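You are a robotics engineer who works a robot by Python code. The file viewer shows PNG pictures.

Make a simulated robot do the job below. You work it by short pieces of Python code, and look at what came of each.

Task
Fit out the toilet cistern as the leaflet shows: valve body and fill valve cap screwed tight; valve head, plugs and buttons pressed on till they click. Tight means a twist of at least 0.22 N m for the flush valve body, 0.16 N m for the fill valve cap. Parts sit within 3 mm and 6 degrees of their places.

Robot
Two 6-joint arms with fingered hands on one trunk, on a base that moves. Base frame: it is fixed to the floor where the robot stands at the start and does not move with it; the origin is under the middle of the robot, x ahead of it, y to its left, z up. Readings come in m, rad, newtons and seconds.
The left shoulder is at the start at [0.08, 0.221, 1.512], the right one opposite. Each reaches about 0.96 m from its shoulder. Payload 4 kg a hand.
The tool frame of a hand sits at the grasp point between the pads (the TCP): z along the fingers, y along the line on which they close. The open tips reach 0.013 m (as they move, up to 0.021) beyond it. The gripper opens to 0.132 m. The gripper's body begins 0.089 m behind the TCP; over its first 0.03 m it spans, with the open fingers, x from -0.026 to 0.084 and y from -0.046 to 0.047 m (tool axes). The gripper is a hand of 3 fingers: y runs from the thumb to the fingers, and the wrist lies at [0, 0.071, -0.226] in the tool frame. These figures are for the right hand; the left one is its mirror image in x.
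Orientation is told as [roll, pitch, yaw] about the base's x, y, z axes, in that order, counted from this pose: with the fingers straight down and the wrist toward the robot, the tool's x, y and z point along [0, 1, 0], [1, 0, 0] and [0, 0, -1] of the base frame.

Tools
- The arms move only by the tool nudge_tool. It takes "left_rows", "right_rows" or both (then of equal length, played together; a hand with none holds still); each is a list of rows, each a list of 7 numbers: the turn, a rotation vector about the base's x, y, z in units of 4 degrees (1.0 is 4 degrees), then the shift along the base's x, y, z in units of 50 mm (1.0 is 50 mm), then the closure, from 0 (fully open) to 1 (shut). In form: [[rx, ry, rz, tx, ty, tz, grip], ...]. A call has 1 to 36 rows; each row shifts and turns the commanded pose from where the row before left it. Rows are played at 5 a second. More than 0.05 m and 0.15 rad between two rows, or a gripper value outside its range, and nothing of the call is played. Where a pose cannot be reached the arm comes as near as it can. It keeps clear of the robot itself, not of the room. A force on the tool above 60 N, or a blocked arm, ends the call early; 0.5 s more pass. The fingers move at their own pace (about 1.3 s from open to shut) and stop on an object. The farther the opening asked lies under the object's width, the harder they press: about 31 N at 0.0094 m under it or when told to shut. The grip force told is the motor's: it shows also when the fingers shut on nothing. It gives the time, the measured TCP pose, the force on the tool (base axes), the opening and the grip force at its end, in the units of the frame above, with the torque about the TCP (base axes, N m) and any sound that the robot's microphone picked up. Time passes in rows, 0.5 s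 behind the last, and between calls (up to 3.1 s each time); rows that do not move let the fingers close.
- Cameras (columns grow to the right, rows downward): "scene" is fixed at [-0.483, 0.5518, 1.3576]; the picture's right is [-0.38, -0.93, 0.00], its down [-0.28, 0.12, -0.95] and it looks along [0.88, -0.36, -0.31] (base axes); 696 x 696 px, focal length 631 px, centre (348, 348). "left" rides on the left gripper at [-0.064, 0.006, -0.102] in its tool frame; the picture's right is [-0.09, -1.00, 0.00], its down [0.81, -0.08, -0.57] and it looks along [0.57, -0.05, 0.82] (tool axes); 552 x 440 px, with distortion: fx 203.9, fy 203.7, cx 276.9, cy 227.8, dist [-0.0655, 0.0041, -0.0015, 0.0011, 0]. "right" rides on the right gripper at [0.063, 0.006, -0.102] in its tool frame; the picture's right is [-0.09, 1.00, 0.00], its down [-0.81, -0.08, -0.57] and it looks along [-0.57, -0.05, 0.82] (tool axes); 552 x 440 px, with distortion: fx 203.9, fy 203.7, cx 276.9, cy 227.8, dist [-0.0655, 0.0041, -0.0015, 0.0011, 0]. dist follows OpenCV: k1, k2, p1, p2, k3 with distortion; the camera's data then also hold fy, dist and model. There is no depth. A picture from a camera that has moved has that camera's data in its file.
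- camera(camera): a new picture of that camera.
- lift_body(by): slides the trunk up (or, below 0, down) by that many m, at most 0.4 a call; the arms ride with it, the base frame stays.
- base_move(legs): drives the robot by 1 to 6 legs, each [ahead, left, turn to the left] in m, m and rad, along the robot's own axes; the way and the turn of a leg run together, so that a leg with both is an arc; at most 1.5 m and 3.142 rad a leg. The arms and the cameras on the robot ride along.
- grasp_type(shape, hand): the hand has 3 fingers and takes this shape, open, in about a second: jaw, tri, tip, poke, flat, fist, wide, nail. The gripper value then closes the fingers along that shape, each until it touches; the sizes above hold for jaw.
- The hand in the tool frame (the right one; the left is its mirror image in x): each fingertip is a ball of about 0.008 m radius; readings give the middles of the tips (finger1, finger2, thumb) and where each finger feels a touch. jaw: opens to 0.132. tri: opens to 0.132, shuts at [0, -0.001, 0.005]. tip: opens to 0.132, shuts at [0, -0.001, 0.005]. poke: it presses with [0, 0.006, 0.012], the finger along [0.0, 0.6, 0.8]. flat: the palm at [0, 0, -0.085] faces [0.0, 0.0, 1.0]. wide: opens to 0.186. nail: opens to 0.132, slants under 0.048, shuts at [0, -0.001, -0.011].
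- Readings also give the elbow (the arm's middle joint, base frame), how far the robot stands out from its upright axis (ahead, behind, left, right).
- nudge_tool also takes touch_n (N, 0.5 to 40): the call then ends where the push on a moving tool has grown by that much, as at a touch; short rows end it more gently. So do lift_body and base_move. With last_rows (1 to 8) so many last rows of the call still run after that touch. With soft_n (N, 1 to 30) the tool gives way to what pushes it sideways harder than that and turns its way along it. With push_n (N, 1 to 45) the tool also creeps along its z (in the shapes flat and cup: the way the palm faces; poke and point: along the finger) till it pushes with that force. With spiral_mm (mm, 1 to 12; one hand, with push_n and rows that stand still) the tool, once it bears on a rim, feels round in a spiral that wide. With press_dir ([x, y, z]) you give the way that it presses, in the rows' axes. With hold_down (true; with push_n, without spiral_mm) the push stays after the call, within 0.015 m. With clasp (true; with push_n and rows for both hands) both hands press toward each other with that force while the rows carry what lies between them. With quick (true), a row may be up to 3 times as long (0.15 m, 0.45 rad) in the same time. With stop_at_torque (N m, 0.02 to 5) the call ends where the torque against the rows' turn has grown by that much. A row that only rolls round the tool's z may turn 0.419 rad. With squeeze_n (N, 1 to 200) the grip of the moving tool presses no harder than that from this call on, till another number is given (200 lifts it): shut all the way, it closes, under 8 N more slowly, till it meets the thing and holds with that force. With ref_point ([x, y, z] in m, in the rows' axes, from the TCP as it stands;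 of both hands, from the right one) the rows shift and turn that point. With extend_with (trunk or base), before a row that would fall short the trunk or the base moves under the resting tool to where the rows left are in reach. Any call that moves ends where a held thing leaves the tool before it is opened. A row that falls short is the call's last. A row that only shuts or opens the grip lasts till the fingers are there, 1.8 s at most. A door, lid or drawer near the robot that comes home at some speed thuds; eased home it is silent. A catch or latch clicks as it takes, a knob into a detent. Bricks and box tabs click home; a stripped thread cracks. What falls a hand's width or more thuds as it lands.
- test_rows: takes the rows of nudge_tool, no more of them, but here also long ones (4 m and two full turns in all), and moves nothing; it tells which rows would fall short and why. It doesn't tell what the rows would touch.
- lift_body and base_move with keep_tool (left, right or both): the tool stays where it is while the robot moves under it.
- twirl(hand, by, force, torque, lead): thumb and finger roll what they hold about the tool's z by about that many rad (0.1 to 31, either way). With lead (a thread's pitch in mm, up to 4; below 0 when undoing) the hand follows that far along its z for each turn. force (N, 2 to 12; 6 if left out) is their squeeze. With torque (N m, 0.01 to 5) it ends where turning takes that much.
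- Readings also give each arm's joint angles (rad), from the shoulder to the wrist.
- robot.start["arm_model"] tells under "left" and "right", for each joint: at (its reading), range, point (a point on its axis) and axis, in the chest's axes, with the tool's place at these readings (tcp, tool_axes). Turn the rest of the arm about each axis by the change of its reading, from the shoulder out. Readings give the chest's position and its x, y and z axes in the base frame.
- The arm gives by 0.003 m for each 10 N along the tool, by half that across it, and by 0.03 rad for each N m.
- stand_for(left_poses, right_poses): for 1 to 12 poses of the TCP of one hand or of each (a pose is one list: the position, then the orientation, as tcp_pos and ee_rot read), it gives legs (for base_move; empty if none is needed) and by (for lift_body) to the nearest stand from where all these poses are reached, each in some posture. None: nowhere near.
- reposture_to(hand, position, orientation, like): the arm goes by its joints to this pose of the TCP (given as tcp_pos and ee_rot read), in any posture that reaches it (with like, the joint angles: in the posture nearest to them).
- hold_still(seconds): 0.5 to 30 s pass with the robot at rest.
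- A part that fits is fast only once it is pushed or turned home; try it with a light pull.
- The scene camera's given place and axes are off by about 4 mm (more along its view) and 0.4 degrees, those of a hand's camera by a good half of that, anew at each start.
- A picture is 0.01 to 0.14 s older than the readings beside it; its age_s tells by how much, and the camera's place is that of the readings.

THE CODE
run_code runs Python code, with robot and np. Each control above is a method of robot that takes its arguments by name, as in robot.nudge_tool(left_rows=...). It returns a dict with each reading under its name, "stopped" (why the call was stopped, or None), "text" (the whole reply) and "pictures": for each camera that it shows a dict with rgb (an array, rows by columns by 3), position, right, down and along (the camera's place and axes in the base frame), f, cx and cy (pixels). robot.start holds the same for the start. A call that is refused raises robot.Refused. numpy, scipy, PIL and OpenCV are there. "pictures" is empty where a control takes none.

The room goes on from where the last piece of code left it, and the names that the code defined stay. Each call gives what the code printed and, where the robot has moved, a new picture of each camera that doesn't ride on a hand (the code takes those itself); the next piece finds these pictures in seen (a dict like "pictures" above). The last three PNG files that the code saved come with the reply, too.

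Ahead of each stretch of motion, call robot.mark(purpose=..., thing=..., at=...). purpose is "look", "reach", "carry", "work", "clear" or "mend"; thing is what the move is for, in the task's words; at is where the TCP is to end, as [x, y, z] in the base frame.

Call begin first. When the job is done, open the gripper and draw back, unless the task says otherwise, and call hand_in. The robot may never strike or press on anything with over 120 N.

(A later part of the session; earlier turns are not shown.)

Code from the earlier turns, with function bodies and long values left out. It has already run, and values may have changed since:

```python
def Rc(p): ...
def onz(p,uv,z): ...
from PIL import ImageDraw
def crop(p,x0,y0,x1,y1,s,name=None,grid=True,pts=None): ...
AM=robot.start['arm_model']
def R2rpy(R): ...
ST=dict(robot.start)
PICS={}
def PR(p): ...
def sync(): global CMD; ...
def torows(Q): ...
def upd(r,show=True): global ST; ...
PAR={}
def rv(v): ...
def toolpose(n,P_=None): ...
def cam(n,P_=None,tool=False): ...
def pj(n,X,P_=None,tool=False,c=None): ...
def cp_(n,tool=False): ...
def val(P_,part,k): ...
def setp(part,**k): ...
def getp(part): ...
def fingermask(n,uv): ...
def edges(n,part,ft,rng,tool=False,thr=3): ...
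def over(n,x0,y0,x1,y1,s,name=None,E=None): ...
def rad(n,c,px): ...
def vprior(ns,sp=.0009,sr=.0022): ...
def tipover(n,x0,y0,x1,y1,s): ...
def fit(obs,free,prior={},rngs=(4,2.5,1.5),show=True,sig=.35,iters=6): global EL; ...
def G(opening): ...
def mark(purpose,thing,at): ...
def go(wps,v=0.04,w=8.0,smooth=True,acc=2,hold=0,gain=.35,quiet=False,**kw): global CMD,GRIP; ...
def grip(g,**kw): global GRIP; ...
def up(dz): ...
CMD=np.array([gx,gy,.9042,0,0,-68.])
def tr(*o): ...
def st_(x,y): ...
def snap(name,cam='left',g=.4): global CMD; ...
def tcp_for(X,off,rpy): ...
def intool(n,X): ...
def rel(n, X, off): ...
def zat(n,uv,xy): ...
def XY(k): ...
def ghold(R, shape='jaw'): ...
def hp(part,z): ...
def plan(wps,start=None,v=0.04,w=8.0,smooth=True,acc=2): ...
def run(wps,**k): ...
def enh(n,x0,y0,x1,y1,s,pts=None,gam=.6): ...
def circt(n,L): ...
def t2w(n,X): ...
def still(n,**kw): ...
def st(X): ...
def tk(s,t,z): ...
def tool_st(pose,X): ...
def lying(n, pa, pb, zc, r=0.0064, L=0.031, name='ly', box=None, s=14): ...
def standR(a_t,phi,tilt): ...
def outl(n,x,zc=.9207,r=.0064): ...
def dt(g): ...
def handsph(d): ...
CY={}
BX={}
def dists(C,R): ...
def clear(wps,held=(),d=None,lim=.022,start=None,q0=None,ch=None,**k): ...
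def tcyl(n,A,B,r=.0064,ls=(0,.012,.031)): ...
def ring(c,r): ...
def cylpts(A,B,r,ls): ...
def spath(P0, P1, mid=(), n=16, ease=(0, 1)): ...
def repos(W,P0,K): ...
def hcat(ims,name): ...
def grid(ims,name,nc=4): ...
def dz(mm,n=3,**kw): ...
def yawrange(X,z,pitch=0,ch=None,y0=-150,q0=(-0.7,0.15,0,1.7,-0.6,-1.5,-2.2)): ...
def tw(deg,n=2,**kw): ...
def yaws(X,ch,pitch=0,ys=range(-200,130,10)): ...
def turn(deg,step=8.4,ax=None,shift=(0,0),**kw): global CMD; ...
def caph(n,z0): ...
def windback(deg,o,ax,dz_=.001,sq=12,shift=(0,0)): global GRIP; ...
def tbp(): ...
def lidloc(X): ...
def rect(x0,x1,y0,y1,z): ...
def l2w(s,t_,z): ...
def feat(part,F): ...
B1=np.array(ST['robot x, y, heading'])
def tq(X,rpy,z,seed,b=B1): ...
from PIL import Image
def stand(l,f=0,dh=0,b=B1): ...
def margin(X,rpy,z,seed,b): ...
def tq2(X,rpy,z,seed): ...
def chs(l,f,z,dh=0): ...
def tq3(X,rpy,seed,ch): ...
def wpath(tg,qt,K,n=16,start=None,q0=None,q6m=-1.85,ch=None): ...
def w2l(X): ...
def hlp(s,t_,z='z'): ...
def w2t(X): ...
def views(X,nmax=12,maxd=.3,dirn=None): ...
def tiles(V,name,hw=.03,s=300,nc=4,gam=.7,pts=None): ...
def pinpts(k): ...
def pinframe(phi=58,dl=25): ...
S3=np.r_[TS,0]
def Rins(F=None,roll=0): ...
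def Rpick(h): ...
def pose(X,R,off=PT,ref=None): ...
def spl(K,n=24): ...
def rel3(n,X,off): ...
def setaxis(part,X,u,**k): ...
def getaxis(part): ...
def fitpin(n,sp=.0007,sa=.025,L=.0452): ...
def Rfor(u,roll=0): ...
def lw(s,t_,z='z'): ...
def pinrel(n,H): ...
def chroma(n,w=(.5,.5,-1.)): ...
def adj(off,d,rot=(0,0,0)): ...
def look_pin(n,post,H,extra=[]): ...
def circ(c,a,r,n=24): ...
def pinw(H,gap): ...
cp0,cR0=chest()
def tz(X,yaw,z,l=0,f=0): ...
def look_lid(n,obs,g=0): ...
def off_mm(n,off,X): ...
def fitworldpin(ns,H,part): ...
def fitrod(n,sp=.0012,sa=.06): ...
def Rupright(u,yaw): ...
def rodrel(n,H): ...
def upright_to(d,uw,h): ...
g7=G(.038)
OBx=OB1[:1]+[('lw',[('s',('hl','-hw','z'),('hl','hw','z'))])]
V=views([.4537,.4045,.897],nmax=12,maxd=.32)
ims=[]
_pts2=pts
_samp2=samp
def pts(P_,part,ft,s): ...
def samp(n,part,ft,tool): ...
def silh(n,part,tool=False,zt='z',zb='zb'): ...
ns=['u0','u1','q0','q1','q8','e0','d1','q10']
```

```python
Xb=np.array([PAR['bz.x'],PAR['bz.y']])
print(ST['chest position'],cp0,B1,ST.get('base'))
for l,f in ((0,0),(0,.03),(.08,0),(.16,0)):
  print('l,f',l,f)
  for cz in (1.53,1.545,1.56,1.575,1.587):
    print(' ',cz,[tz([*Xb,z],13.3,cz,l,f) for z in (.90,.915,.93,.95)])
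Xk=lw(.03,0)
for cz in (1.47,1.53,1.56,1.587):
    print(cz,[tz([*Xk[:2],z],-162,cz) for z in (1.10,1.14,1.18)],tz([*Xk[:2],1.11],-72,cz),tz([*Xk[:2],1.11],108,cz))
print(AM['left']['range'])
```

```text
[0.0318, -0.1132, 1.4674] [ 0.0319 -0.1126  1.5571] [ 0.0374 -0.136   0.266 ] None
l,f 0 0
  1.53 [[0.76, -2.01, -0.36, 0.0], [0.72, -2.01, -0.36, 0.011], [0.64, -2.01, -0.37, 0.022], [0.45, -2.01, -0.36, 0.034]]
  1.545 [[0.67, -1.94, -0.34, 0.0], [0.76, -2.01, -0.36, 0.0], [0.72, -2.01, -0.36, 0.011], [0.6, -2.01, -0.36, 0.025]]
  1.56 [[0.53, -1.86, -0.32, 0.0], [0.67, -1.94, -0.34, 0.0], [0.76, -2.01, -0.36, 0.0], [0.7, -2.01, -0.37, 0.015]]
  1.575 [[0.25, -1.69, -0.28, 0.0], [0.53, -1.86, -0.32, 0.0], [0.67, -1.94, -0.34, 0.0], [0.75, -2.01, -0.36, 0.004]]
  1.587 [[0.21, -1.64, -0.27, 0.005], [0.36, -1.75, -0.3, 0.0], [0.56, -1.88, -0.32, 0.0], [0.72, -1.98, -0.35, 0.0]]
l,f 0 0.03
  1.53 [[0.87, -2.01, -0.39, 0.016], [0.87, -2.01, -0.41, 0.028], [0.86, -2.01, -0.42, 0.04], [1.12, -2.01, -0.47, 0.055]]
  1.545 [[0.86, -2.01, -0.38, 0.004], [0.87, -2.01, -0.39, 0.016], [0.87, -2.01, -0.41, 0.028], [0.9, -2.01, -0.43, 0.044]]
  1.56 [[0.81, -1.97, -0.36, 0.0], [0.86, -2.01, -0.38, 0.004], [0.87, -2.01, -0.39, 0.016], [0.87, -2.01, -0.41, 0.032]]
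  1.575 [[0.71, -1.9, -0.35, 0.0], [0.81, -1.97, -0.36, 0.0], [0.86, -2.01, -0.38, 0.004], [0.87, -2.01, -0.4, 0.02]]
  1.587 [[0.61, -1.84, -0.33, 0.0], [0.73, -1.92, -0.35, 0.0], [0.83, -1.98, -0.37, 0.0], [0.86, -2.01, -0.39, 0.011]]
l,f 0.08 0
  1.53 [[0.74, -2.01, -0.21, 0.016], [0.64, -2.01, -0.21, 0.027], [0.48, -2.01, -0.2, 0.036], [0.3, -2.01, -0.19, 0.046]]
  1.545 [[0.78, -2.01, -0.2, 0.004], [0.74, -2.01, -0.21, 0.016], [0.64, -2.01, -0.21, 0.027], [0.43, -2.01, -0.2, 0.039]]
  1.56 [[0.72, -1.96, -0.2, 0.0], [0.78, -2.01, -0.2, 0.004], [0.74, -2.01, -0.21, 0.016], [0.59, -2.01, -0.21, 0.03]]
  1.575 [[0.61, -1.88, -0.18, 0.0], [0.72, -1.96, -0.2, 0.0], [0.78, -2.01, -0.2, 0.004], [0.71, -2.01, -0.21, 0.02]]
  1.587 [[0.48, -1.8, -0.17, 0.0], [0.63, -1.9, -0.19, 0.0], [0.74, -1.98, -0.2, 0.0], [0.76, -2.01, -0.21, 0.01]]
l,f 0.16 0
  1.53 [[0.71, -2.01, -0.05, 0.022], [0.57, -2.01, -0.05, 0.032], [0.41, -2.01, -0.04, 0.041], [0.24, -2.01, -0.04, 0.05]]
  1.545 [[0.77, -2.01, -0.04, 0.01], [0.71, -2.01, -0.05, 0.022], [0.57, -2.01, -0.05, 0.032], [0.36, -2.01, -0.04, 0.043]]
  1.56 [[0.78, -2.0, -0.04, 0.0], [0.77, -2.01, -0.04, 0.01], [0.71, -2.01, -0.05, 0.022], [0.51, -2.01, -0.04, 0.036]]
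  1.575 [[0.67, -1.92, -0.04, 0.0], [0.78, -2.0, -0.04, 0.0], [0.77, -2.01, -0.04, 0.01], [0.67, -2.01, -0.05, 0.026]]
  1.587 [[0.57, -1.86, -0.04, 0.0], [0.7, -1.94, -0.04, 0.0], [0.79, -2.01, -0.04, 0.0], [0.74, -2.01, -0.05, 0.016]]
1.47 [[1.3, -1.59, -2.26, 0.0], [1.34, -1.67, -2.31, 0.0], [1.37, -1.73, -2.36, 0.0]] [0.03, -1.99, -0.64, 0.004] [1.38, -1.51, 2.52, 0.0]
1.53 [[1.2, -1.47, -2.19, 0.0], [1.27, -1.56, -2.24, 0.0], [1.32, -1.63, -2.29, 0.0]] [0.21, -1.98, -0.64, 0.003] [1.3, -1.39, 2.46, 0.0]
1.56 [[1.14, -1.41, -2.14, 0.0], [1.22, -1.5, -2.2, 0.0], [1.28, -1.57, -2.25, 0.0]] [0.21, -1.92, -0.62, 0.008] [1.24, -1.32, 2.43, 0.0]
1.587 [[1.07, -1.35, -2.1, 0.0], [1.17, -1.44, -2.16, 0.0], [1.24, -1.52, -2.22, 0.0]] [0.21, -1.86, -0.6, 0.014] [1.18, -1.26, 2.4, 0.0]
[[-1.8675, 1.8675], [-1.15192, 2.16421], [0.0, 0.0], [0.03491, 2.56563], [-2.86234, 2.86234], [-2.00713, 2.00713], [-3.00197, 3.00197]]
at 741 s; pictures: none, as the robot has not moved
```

```python
mark('clear','small button',[CMD[0],CMD[1],CMD[2]+.105])
grip(g7)
snap('u13',g=0)
z0=ST['chest position'][2]
r=upd(robot.lift_body(by=round(1.573-z0,4)))
print(ST['chest position']);sync()
CY['btnSI']=[*XY('wb1'),.013,1.095,1.114];CY.pop('grodI',None)
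E=look_lid('u14',OBx)
snap('u14s','scene')
hcat([enh('u13',190,90,370,320,4),enh('u14',220,80,340,240,6)],'a.png')
crop(PICS['u14s'],470,265,570,315,12).save('b.png')
```

```text
t 742.1 pos [ 0.583  -0.2639  1.1112] rpy [   0.     -0.06 -162.03] F [-0.1, 0.4, 0.4] M [-0.04, 0.02, -0.01] open 0.0389 gf 0.0 | stopped: None | left joints allow a turn about the tool's z of: [0.698, -0.873]
   tips [[-0.0118, 0.0274, 0.0048], [0.0123, 0.0267, 0.0051], [-0.0007, -0.0286, 0.0044]]
  snap u13 cam-derived - cmd [-1.1  1.2  1.8] [-0.09  0.13 -0.2 ]
t 743.8 pos [ 0.5814 -0.2624  1.2138] rpy [   0.     -0.06 -162.03] F [-0.6, -0.6, 0.4] M [0.01, -0.03, -0.01] open 0.0394 gf 0.1 | stopped: None | 
[0.0325, -0.1125, 1.5718]
  snap u14 cam-derived - cmd [ 0.7 -0.2  0.7] [-0.06  0.12 -0.05]
rms 0.23 n 139
  v.u14 0=-0.0003(0.3) 1=-0.0003(0.3) 2=0.0002(0.3) 3=-0.0006(1.6) 4=0.0003(1.7) 5=0.0009(1.5)
at 744 s; pictures: scene, a.png, b.png
```

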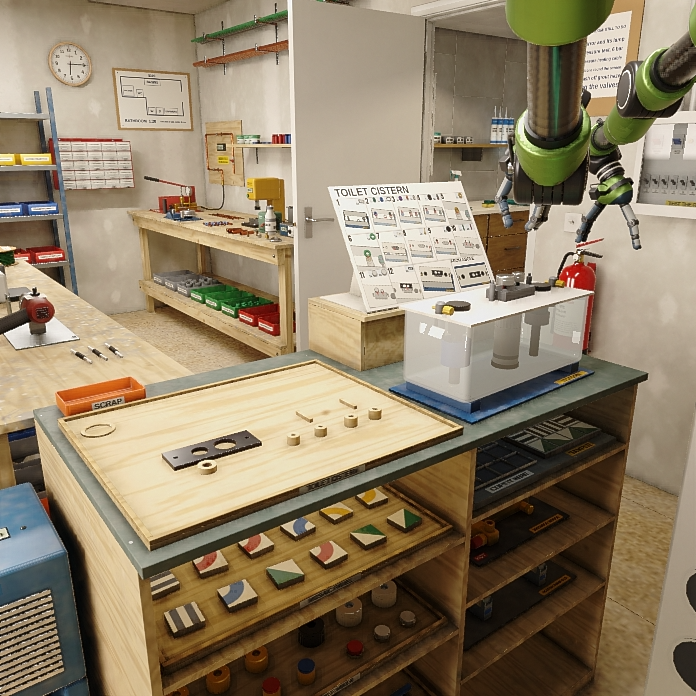

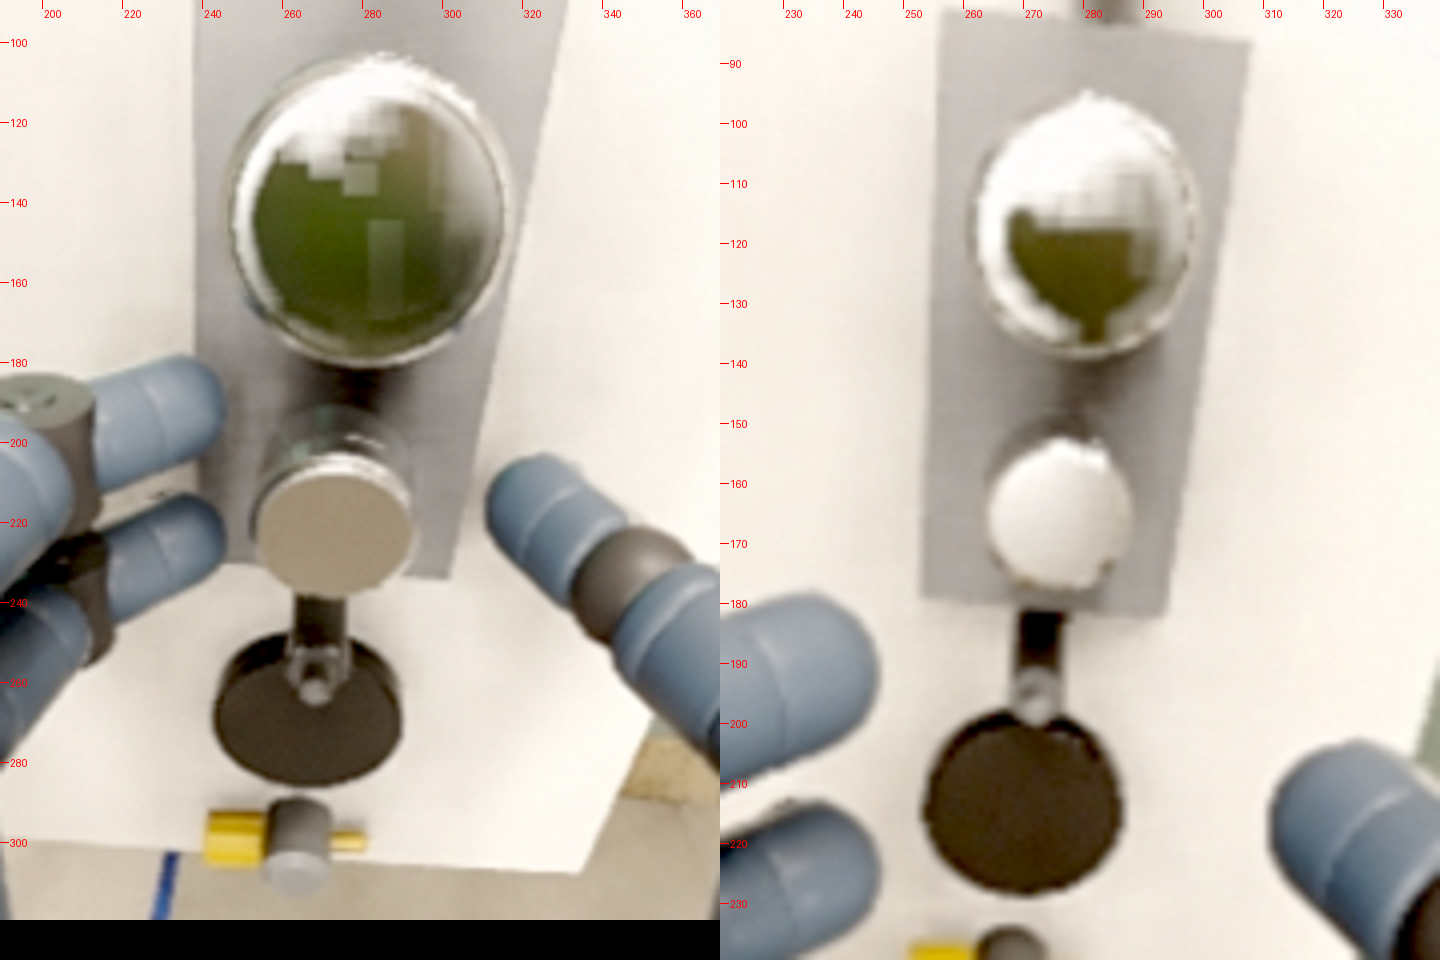

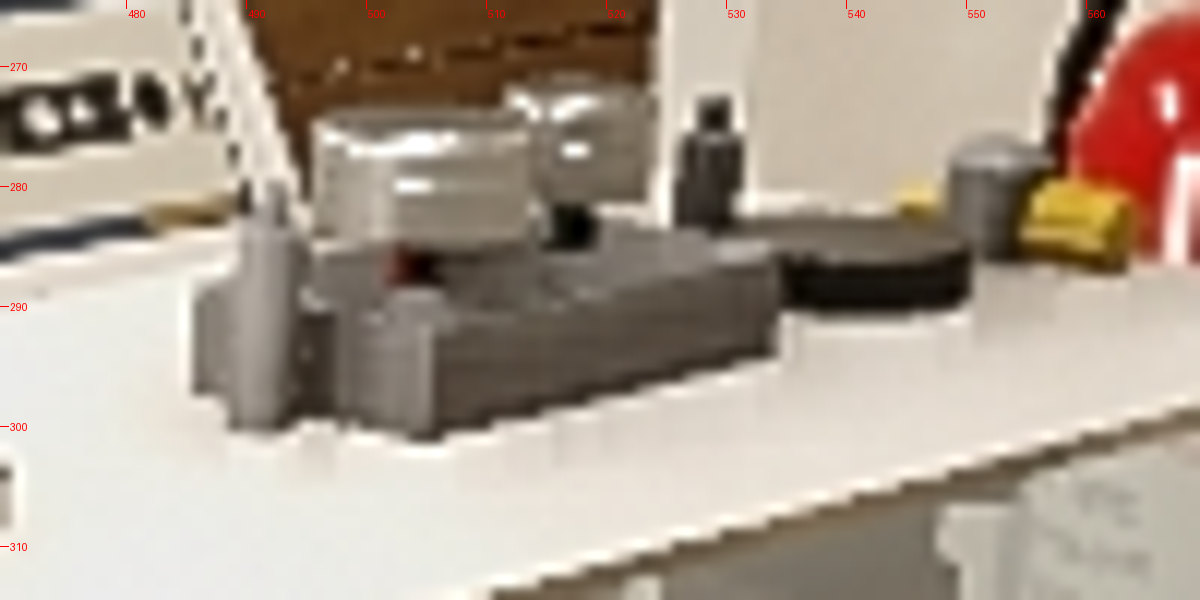

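```python
BX['bezel']=([PAR['bz.x'],PAR['bz.y']],PAR['bz.a']-np.pi/2,(0.028,0.075),0.89,0.897)
yb=np.degrees(PAR['bz.a'])-90;g8=G(.070)
tgB=tcp_for([*Xb,.928],[0,0,0],[0,0,yb])
qt=[.55,.55,0,.67,0,-1.94,-.34]
W=wpath(tgB,qt,[[.55,-.03,1.19],[.49,.20,1.09],[.458,.36,.975]],n=20,q6m=-1.93)
W=[list(w)+[g7+(g8-g7)*min(1,i/10)] for i,w in enumerate(W)]
print(np.round(W,3))
clear(W,lim=.04)
print(robot.test_rows(left_rows=torows(plan(W)))['text'])
```

```text
[[   0.577   -0.216    1.213   -0.01    -0.05  -150.018    0.7  ]
 [   0.572   -0.169    1.209   -0.017   -0.039 -137.661    0.676]
 [   0.565   -0.123    1.204    0.608    0.22  -125.388    0.652]
 [   0.558   -0.076    1.197    7.502    2.014 -117.004    0.628]
 [   0.55    -0.03     1.19    12.807    2.162 -108.64     0.604]
 [   0.54     0.017    1.178   16.482    1.311 -100.257    0.581]
 [   0.527    0.066    1.159   18.351   -0.058  -91.681    0.557]
 [   0.513    0.114    1.137   18.888   -1.536  -82.783    0.533]
 [   0.5      0.159    1.113   18.636   -2.931  -73.657    0.509]
 [   0.49     0.2      1.09    18.128   -4.234  -64.645    0.485]
 [   0.482    0.239    1.066   17.167   -5.364  -55.563    0.461]
 [   0.473    0.277    1.04    15.484   -6.13   -46.204    0.461]
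 [   0.466    0.312    1.015   13.44    -6.529  -37.05     0.461]
 [   0.461    0.341    0.992   11.429   -6.679  -28.574    0.461]
 [   0.458    0.36     0.975    9.996   -6.962  -21.235    0.461]
 [   0.457    0.374    0.962    8.918   -7.388  -14.543    0.461]
 [   0.456    0.386    0.95     7.59    -7.459   -7.774    0.461]
 [   0.455    0.395    0.94     6.176   -7.192   -1.057    0.461]
 [   0.454    0.402    0.932    4.937   -6.834    5.453    0.461]
 [   0.454    0.404    0.928    0.       0.      13.27     0.461]]
  clear: {'orH': (21, 0.93), 'bezel': (21, 0.93), 'tray': (24, 0.93), 'table': (34, 0.93)} ik err 0.0 q4min 0.68 q6 -1.95 q7 -2.25 -0.34 rows 26
every row is in reach
left fingertips at the last pose, as now bent (base frame): [[0.485, 0.398, 0.925], [0.478, 0.421, 0.926], [0.426, 0.397, 0.927]]
at 744 s; pictures: scene
```

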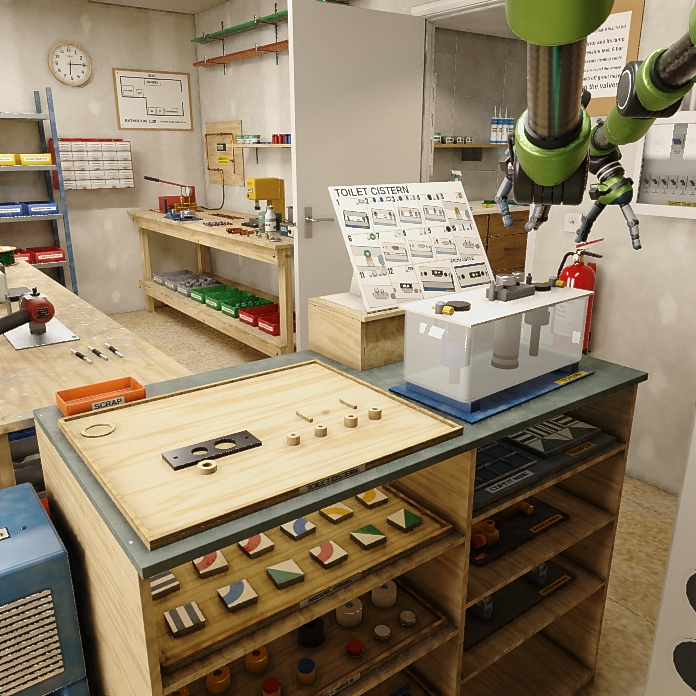

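```python
K=[np.r_[CMD,g7],[.55,-.05,1.185,0,0,-138,g7],[.495,.17,1.06,0,0,-93,g8],[.462,.335,.96,0,0,-42,g8],[.455,.395,.934,0,0,-6,g8],tgB+[g8]]
W=spl(K,30)
clear(W,lim=.05)
print(robot.test_rows(left_rows=torows(plan(W)))['text'])
```

```text
clear: {'bezel': (22, 1.0), 'orH': (22, 0.93), 'tray': (25, 1.0), 'table': (35, 1.0)} ik err 0.0 q4min 0.68 q6 -1.95 q7 -2.27 -0.34 rows 28
every row is in reach
left fingertips at the last pose, as now bent (base frame): [[0.485, 0.398, 0.925], [0.478, 0.422, 0.926], [0.426, 0.397, 0.927]]
at 744 s; pictures: scene
```

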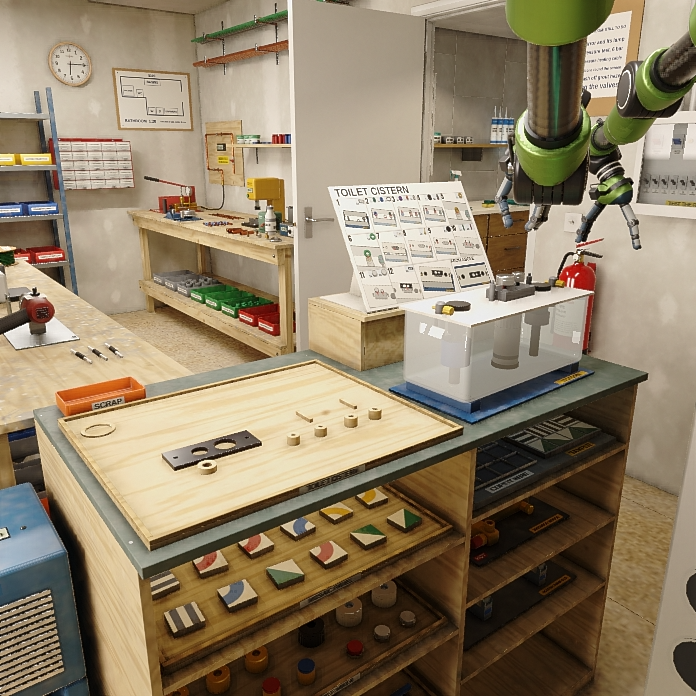

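```python
mark('reach','bezel',[tgB[0],tgB[1],.905])
go(W,v=.04,w=8)
snap('z0')
print(ST['left_fingertips'])
E,res=fit([('z0','bz',silh('z0','bz'))],[],vprior(['z0'],.002,.003),rngs=(3,2,1.5))
over('z0',150,0,420,330,3,'a.png')
off_mm('z0',[0,0,0],np.r_[Xb,.897])
t,R=toolpose('z0');print('rpy',np.degrees(R2rpy(R)),yb)
```

```text
t 750.3 pos [0.4549 0.403  0.9306] rpy [ 0.06 -0.06 13.18] F [0.0, 0.2, 0.5] M [-0.01, 0.0, -0.01] open 0.0709 gf 0.1 | stopped: None | left joints allow a turn about the tool's z of: [2.618, -3.316]
   err mm [ 1.1 -1.3  2.6] deg [ 0.07 -0.04 -0.09] q [0.295, 0.576, 0.0, 0.745, -0.229, -1.977, -0.347] chest z 1.573
  snap z0 cam-derived - cmd [ 1.1 -0.2  2.1] [ 0.12 -0.04 -0.13]
[[-0.0128, 0.0422, 0.0063], [0.0121, 0.0433, 0.0052], [0.0003, -0.0438, 0.0036]]
rms 0.32 n 199
  v.z0 0=-0.0000(0.1) 1=0.0008(0.1) 2=0.0019(0.2) 3=-0.0014(2.3) 4=-0.0005(2.8) 5=0.0007(1.6)
offset (right, ahead, up) mm [-0.4  0.8 34.2]
rpy [-0.0027 -0.0748 13.1995] 13.269971695025731
at 750 s; pictures: scene, a.png
```

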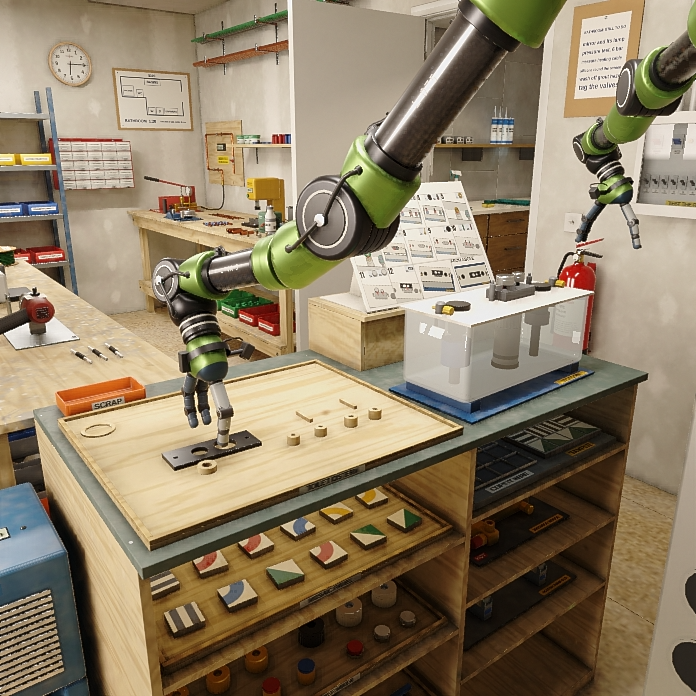

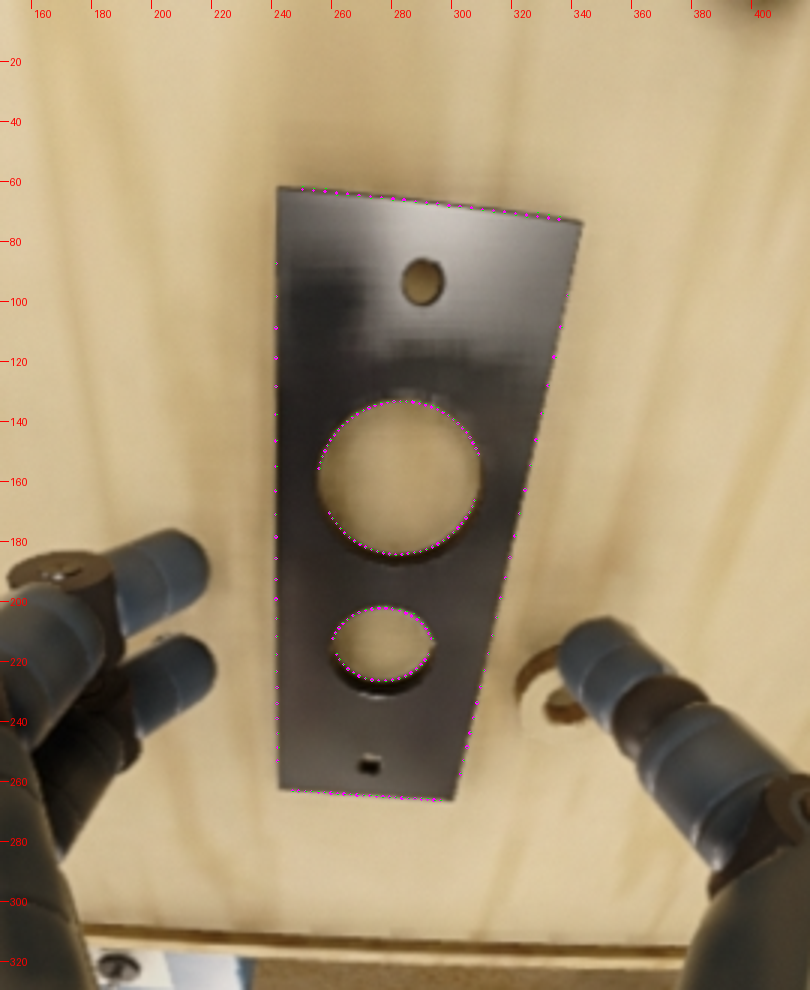

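```python
ub=rv([0,0,PAR['bz.a']])[:,0]   # along the bezel, toward the small hole
Xg=np.r_[Xb+.0012*ub[:2],.909]
d=np.array(rel3('z0',Xg,[0,-.0003,0]))-CMD[:3]
p1=adj([0,0,0],d,rot=-0.7*ub)
print(np.round(p1,4),(PR(np.array(p1))[:,1]).round(4))
p2=p1[:2]+[p1[2]-.0075]+p1[3:]
print(robot.test_rows(left_rows=torows(plan([p1,p2],v=.008)))['text'])
go([p1],v=.012,gain=0)
r=go([p2],v=.0015,acc=0,gain=0,touch_n=2.5)
print(ST['left_fingertips'],ST['left_joint angles'],ST['chest position'])
snap('z1',g=0)
E,res=fit([('z1','bz',silh('z1','bz'))],[],vprior(['z1'],.002,.003),rngs=(3,2,1.5))
over('z1',150,0,420,330,3,'a.png')
off_mm('z1',[0,0,0],np.r_[Xb,.890])
t,R=toolpose('z1');print('rpy',np.degrees(R2rpy(R)),yb)
```

```text
[ 0.4536  0.4048  0.9066  0.     -0.7    13.27  ] [0.9732 0.2295 0.0122]
every row is in reach
left fingertips at the last pose, as now bent (base frame): [[0.499, 0.402, 0.895], [0.493, 0.426, 0.896], [0.411, 0.394, 0.896]]
t 751.6 pos [0.4543 0.4059 0.9082] rpy [-0.06 -0.17 13.01] F [0.7, 0.2, 0.4] M [0.01, -0.03, -0.05] open 0.0709 gf 0.1 | stopped: None | left joints allow a turn about the tool's z of: [2.618, -3.316]
   err mm [0.7 1.1 1.6] deg [-0.18  0.5  -0.26] q [0.298, 0.621, 0.0, 0.595, -0.218, -1.871, -0.328] chest z 1.573
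t 753.3 pos [0.4544 0.4052 0.9031] rpy [-0.29 -0.4  13.12] F [-0.3, -0.2, 1.8] M [-0.03, -0.07, -0.01] open 0.0709 gf 0.1 | stopped: stopped in row 5 (left hand): the force on the tool changed by as much as was asked; the commanded pose now lies on the row's line, as far along as the tool got | left joints allow a turn about the tool's z of: [2.618, -3.316] stopped in row 5 (left hand): the force on the tool changed by as much as was asked; the commanded pose now lies on the row's line, as far along as the tool got
   touch [[-0.0097, 0.0452, 0.0149], None, None]
[[-0.0117, 0.0433, 0.0048], [0.0121, 0.0433, 0.0052], [0.0004, -0.0452, 0.0041]] [0.298, 0.642, 0.0, 0.539, -0.215, -1.836, -0.321] [0.0336, -0.1095, 1.573]
  snap z1 cam-derived - cmd [ 1.7  0.2 -0.4] [-0.22  0.26 -0.19]
rms 0.26 n 205
  v.z1 0=0.0001(0.1) 1=0.0005(0.1) 2=0.0003(0.1) 3=-0.0008(1.9) 4=-0.0002(2.7) 5=0.0006(1.4)
offset (right, ahead, up) mm [-0.8  1.2 13.2]
rpy [-0.2649 -0.3978 13.1319] 13.269971695025731
at 753 s; pictures: scene, a.png
```

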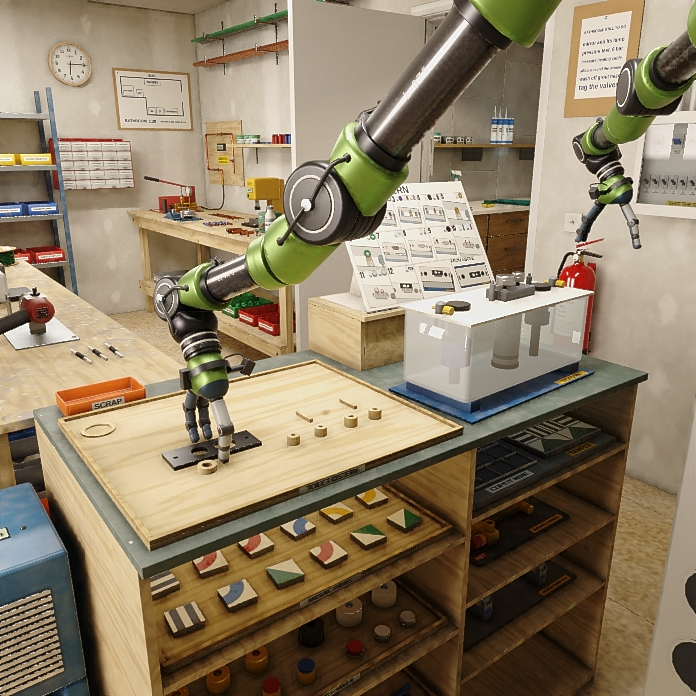

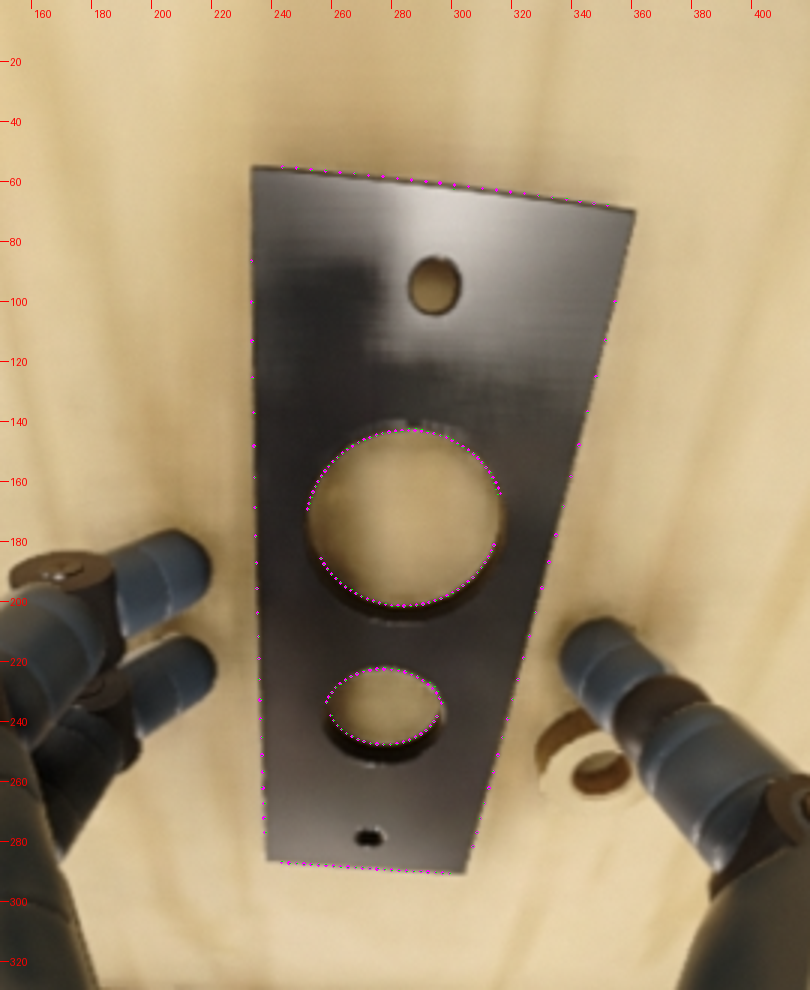

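```python
r=upd(robot.nudge_tool(left_rows=[[0,0,0,0,0,0,g8],[0,0,0,0,0,0,1],[0,0,0,0,0,0,1]],squeeze_n=7,push_n=4));GRIP=1.;sync()
print(ST['left_fingertips'],ST['left_joint angles'],ST['chest position'])
snap('z2',g=0)
t,R=toolpose('z1');a=R.T@ub;c=R.T@(np.r_[Xb,.897]-t);print(c,a)
# plate in the tool frame (z down): top at z, bottom at zb
setp('hZ',x=c[0],y=c[1],a=np.arctan2(a[1],a[0]),z=c[2],hl=.0748,hw=.0279,sL=-.022,sS=.0218,rL=.0186,rS=.0136,tx=0,ty=0,zp=c[2],h=.007)
def fitZ(n,rngs=(3,2,1.5)):
    F=silh(n,'hZ',True,'z','z+h')
    E,res=fit([(n,'hZ',F,True)],['hZ.'+k for k in 'x y z a tx ty'.split()],{},rngs=rngs)
    print('   deg a,tx,ty',np.degrees([PAR['hZ.a'],PAR['hZ.tx'],PAR['hZ.ty']]).round(2));return E
E=fitZ('z2')
over('z2',150,0,420,330,3,'a.png')
```

```text
t 755.0 pos [0.4539 0.4057 0.9033] rpy [-0.11 -0.29 13.24] F [-1.1, -0.1, 6.0] M [-0.04, 0.11, -0.01] open 0.0529 gf 7.0 | stopped: None | left joints allow a turn about the tool's z of: [2.618, -3.316]
   touch [[-0.0112, 0.0308, 0.0112], [0.0123, 0.0283, 0.0073], [-0.0002, -0.035, 0.0115]]
[[-0.012, 0.0339, 0.0041], [0.0128, 0.0333, 0.005], [-0.0003, -0.0358, 0.0041]] [0.3, 0.648, 0.0, 0.525, -0.215, -1.831, -0.319] [0.033, -0.1102, 1.5746]
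  snap z2 cam-derived - cmd [ 1.   0.1 -0.8] [-0.04  0.03 -0.12]
[-0.0009 -0.0011  0.0062] [ 1.     -0.0024 -0.0046]
rms 0.29 n 206
  hZ x=-0.0011(0.0) y=-0.0011(0.1) z=0.0071(0.1) a=-0.0043(1.8) tx=0.0082(6.9) ty=0.0110(2.4)
   deg a,tx,ty [-0.25  0.47  0.63]
at 755 s; pictures: scene, a.png
```

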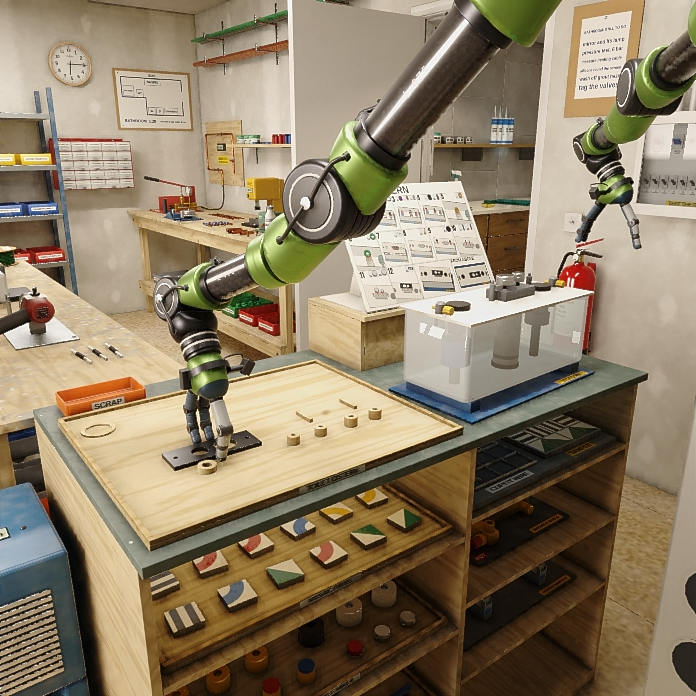

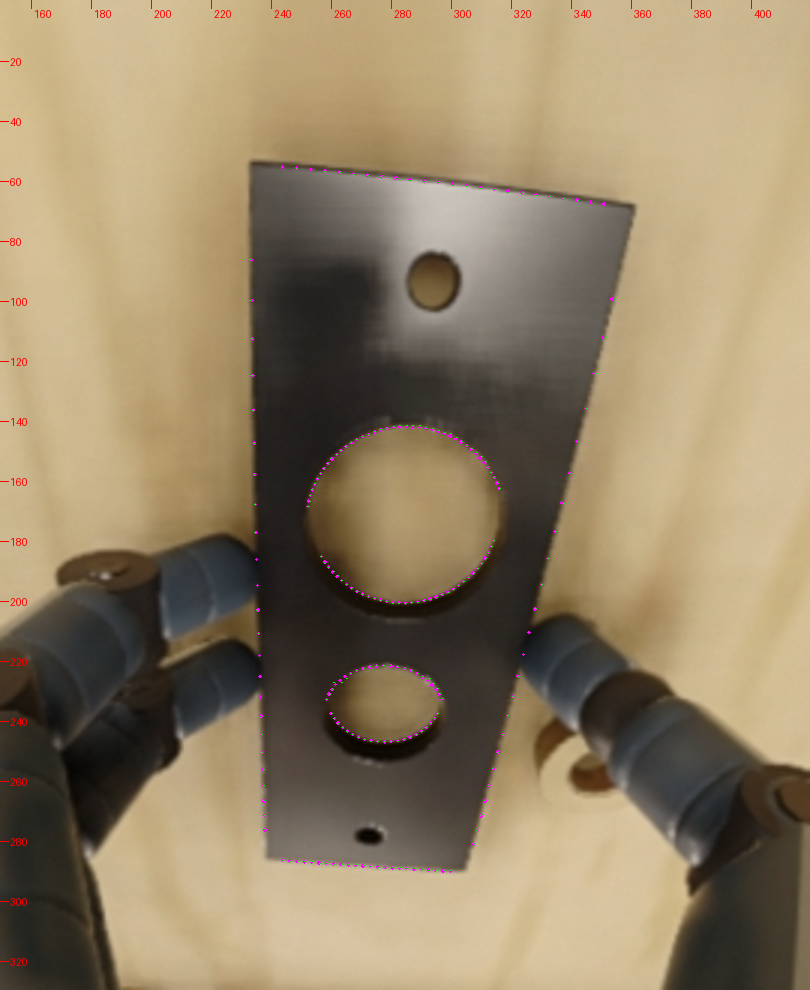

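```python
mark('carry','bezel',[*lw(.03,0)[:2],1.11])
CMD[3:5]=[0,-.4]
r=go([up(.021)],v=.006,gain=0,hold=2)
print(ST['left_fingertips'])
snap('z3');E=fitZ('z3');a=over('z3',150,0,420,330,3)
r=upd(robot.hold_still(seconds=2));print(ST['left_fingertips'],r.get('left_mean force'))
snap('z4',g=0);E=fitZ('z4');hcat([a,over('z4',150,0,420,330,3)],'a.png')
```

```text
t 756.8 pos [0.4543 0.4057 0.9226] rpy [-0.11 -0.29 13.12] F [0.5, 0.2, -0.8] M [0.02, 0.02, 0.01] open 0.0514 gf 7.1 | stopped: None | left joints allow a turn about the tool's z of: [2.618, -3.316]
   touch [[-0.0125, 0.0264, 0.0069], [0.0118, 0.0266, 0.0063], [0.0002, -0.0296, 0.0068]]
   err mm [ 0.4  0.  -1.7] deg [-0.14  0.08 -0.12] q [0.3, 0.583, 0.0, 0.705, -0.223, -1.943, -0.346] chest z 1.5741
[[-0.0119, 0.0329, 0.005], [0.0128, 0.0333, 0.005], [0.0007, -0.0344, 0.0043]]
  snap z3 cam-derived - cmd [ 0.6 -1.4 -2. ] [-0.18  0.14 -0.15]
rms 0.33 n 205
  hZ x=-0.0015(0.1) y=-0.0008(0.1) z=0.0067(0.1) a=-0.0048(1.6) tx=-0.0065(6.9) ty=-0.0033(2.3)
   deg a,tx,ty [-0.27 -0.37 -0.19]
t 758.8 pos [0.4545 0.4058 0.9226] rpy [-0.11 -0.29 13.24] F [0.0, 0.1, -1.6] M [-0.01, -0.01, -0.01] open 0.0514 gf 7.4 | stopped: None | 
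   touch [[-0.0126, 0.0265, 0.0068], [0.011, 0.0276, 0.007], [0.0002, -0.0289, 0.007]]
[[-0.0119, 0.0329, 0.005], [0.0128, 0.0333, 0.005], [0.0007, -0.0344, 0.0043]] [-0.09, -0.09, -0.53]
  snap z4 cam-derived - cmd [ 0.5 -0.7 -1.2] [-0.17  0.12 -0.15]
rms 0.3 n 202
  hZ x=-0.0015(0.1) y=-0.0008(0.1) z=0.0067(0.1) a=-0.0047(1.6) tx=-0.0056(6.8) ty=-0.0033(2.3)
   deg a,tx,ty [-0.27 -0.32 -0.19]
at 759 s; pictures: scene, a.png
```

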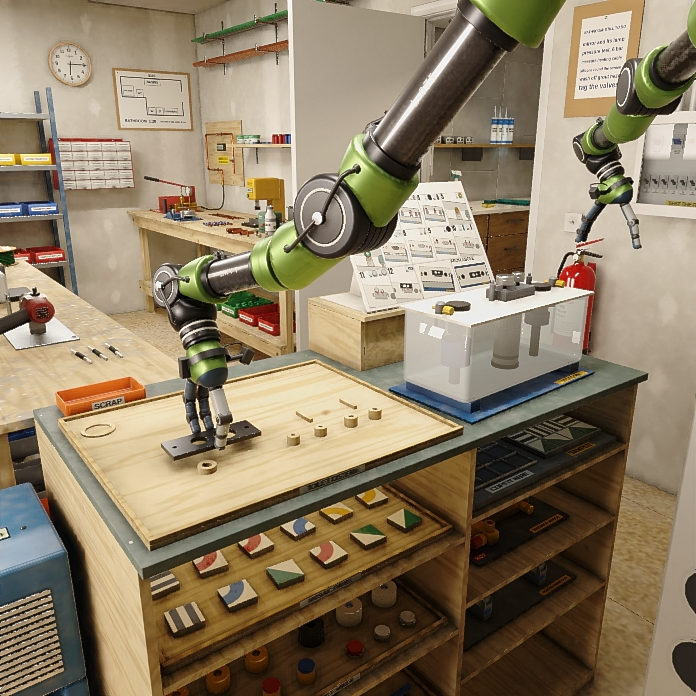

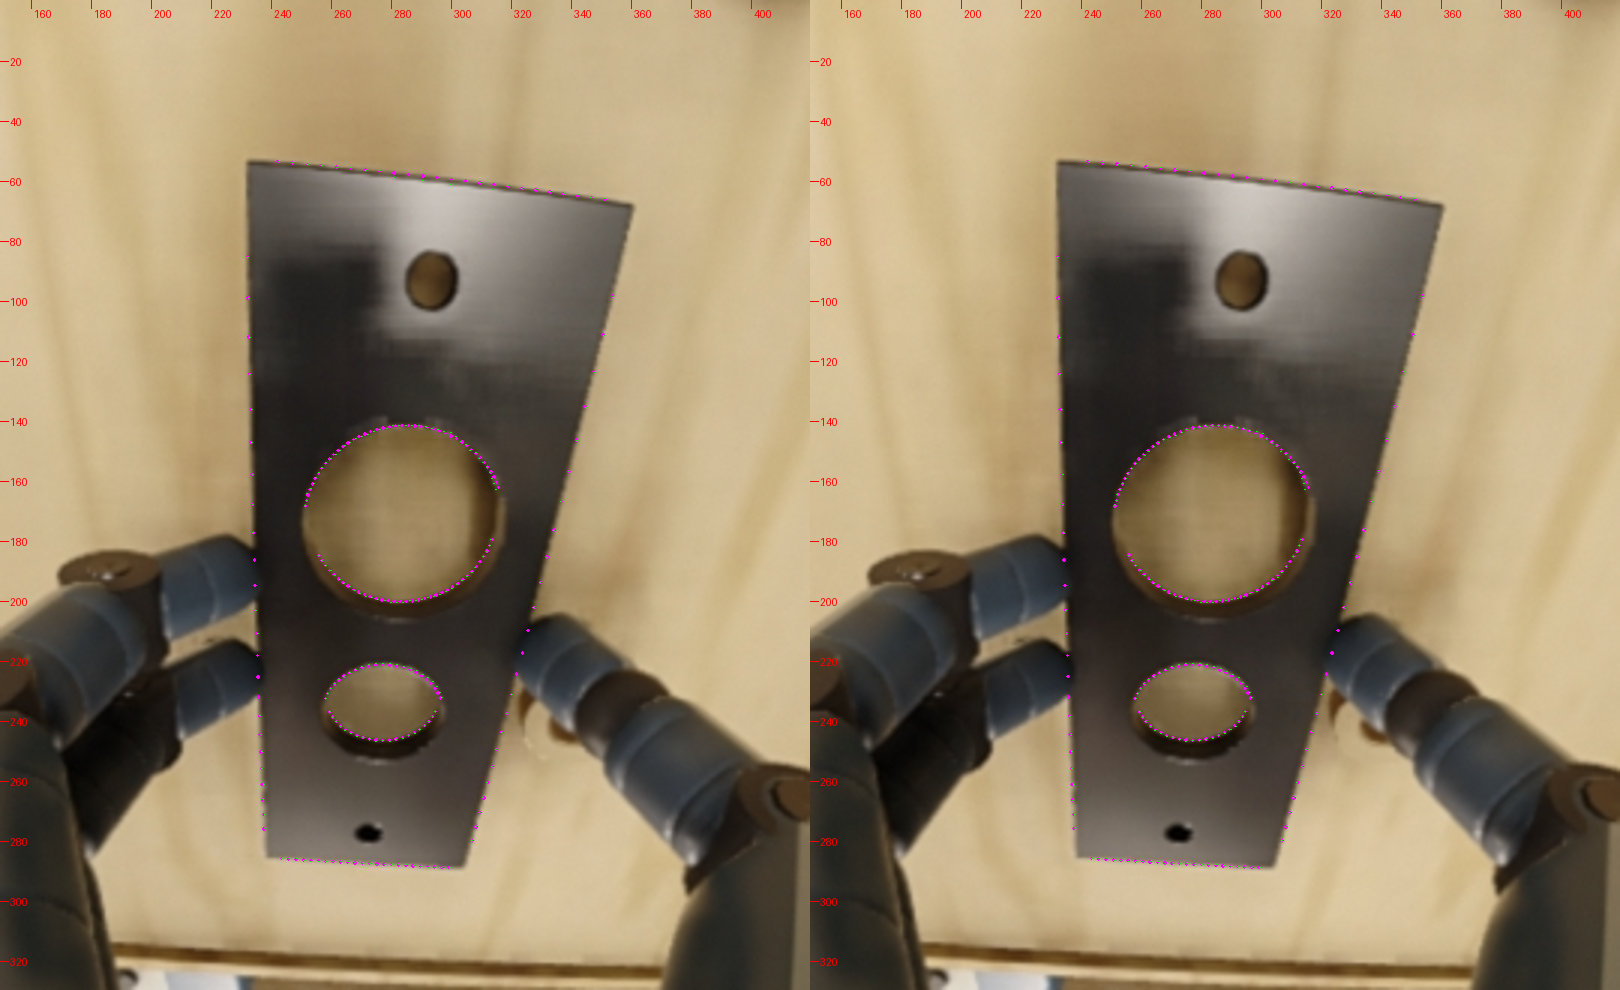

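```python
BX.pop('bezel')
HZ=np.array([PAR['hZ.x'],PAR['hZ.y'],PAR['hZ.z']+.007])
yk=np.degrees(np.arctan2(S3[1],S3[0]))-90+np.degrees(PAR['hZ.a']);print(yk)
tgK=tcp_for([*Xk[:2],1.138],HZ,[0,0,yk])
K=[CMD,[.455,.398,.936,0,0,-4],[.462,.345,.965,0,0,-44],[.485,.20,1.07,0,0,-95],[.52,.03,1.165,0,0,-132],[.56,-.17,1.175,0,0,-156],tgK]
W=spl(K,36)
held=[((x,y,.0105),.006) for x in np.linspace(-.072,.072,9) for y in (-.024,0,.024)]
clear(W,held=held,d=.034,lim=.06,v=.034,w=6.7)
print(robot.test_rows(left_rows=torows(plan(W,v=.034,w=6.7,acc=3)))['text'],len(plan(W,v=.034,w=6.7,acc=3))-1)
```

```text
-162.34595478349044
  clear: {'orH': (16, 0.0), 'tray': (17, 0.0), 'btnLI': (21, 1.0), 'btnSI': (21, 1.0), 'table': (27, 0.0), 'pegR': (32, 1.0), 'pegL': (32, 1.0), 'pin1H': (33, 0.22), 'block': (50, 1.0), 'plugR': (60, 1.0)} ik err 0.0 q4min 0.66 q6 -1.94 q7 -2.28 -0.33 rows 33
every row is in reach
left fingertips at the last pose, as now bent (base frame): [[0.537, -0.246, 1.146], [0.545, -0.269, 1.146], [0.606, -0.237, 1.147]] 34
at 759 s; pictures: scene
```

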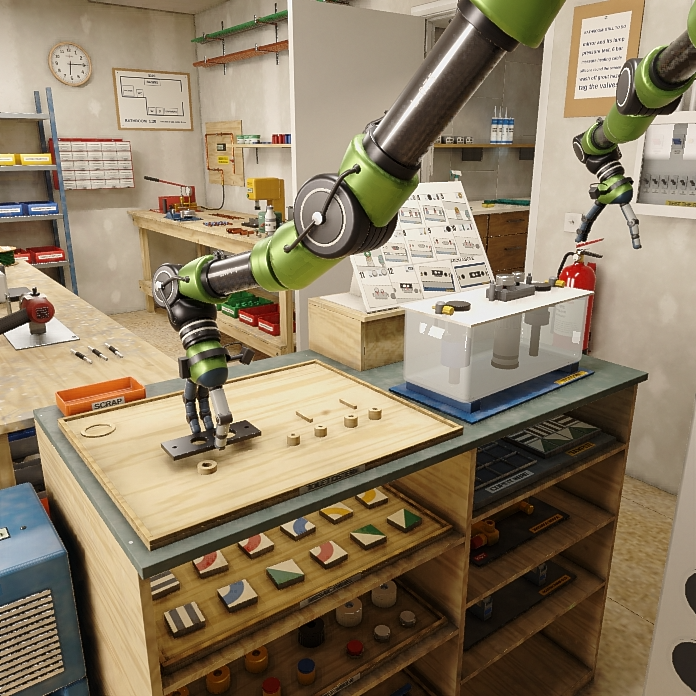

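```python
mark('carry','bezel',[tgK[0],tgK[1],1.11])
go(W,v=.034,w=6.7,acc=3)
print(ST['left_fingertips'])
snap('z5');E=fitZ('z5')
Image.fromarray(PICS['z5']['rgb']).resize((1104,880)).save('a.png')
over('z5',190,30,400,330,4,'b.png')
```

```text
t 763.5 pos [0.4918 0.1628 1.0954] rpy [  -0.11   -0.06 -104.62] F [0.2, -0.2, -0.6] M [0.02, 0.0, 0.0] open 0.0302 gf 0.1 | stopped: stopped in row 22 (left hand): the held thing left the tool; the commanded pose is now the measured one | left joints allow a turn about the tool's z of: [1.047, -0.349] heard: thud stopped in row 22 (left hand): the held thing left the tool; the commanded pose is now the measured one
[[-0.0118, 0.0231, 0.006], [0.0119, 0.0223, 0.0053], [-0.0003, -0.0242, 0.004]]
  snap z5 cam-derived - cmd [ 0.2 -1.2  0.5] [ 0.11 -0.05  0.1 ]
rms 0.6 n 70
  hZ x=-0.0011(0.1) y=-0.0014(0.2) z=0.0062(0.3) a=0.0020(4.2) tx=-0.0502(14.8) ty=-0.0251(4.9)
   deg a,tx,ty [ 0.12 -2.88 -1.44]
at 764 s; pictures: scene, a.png, b.png
```

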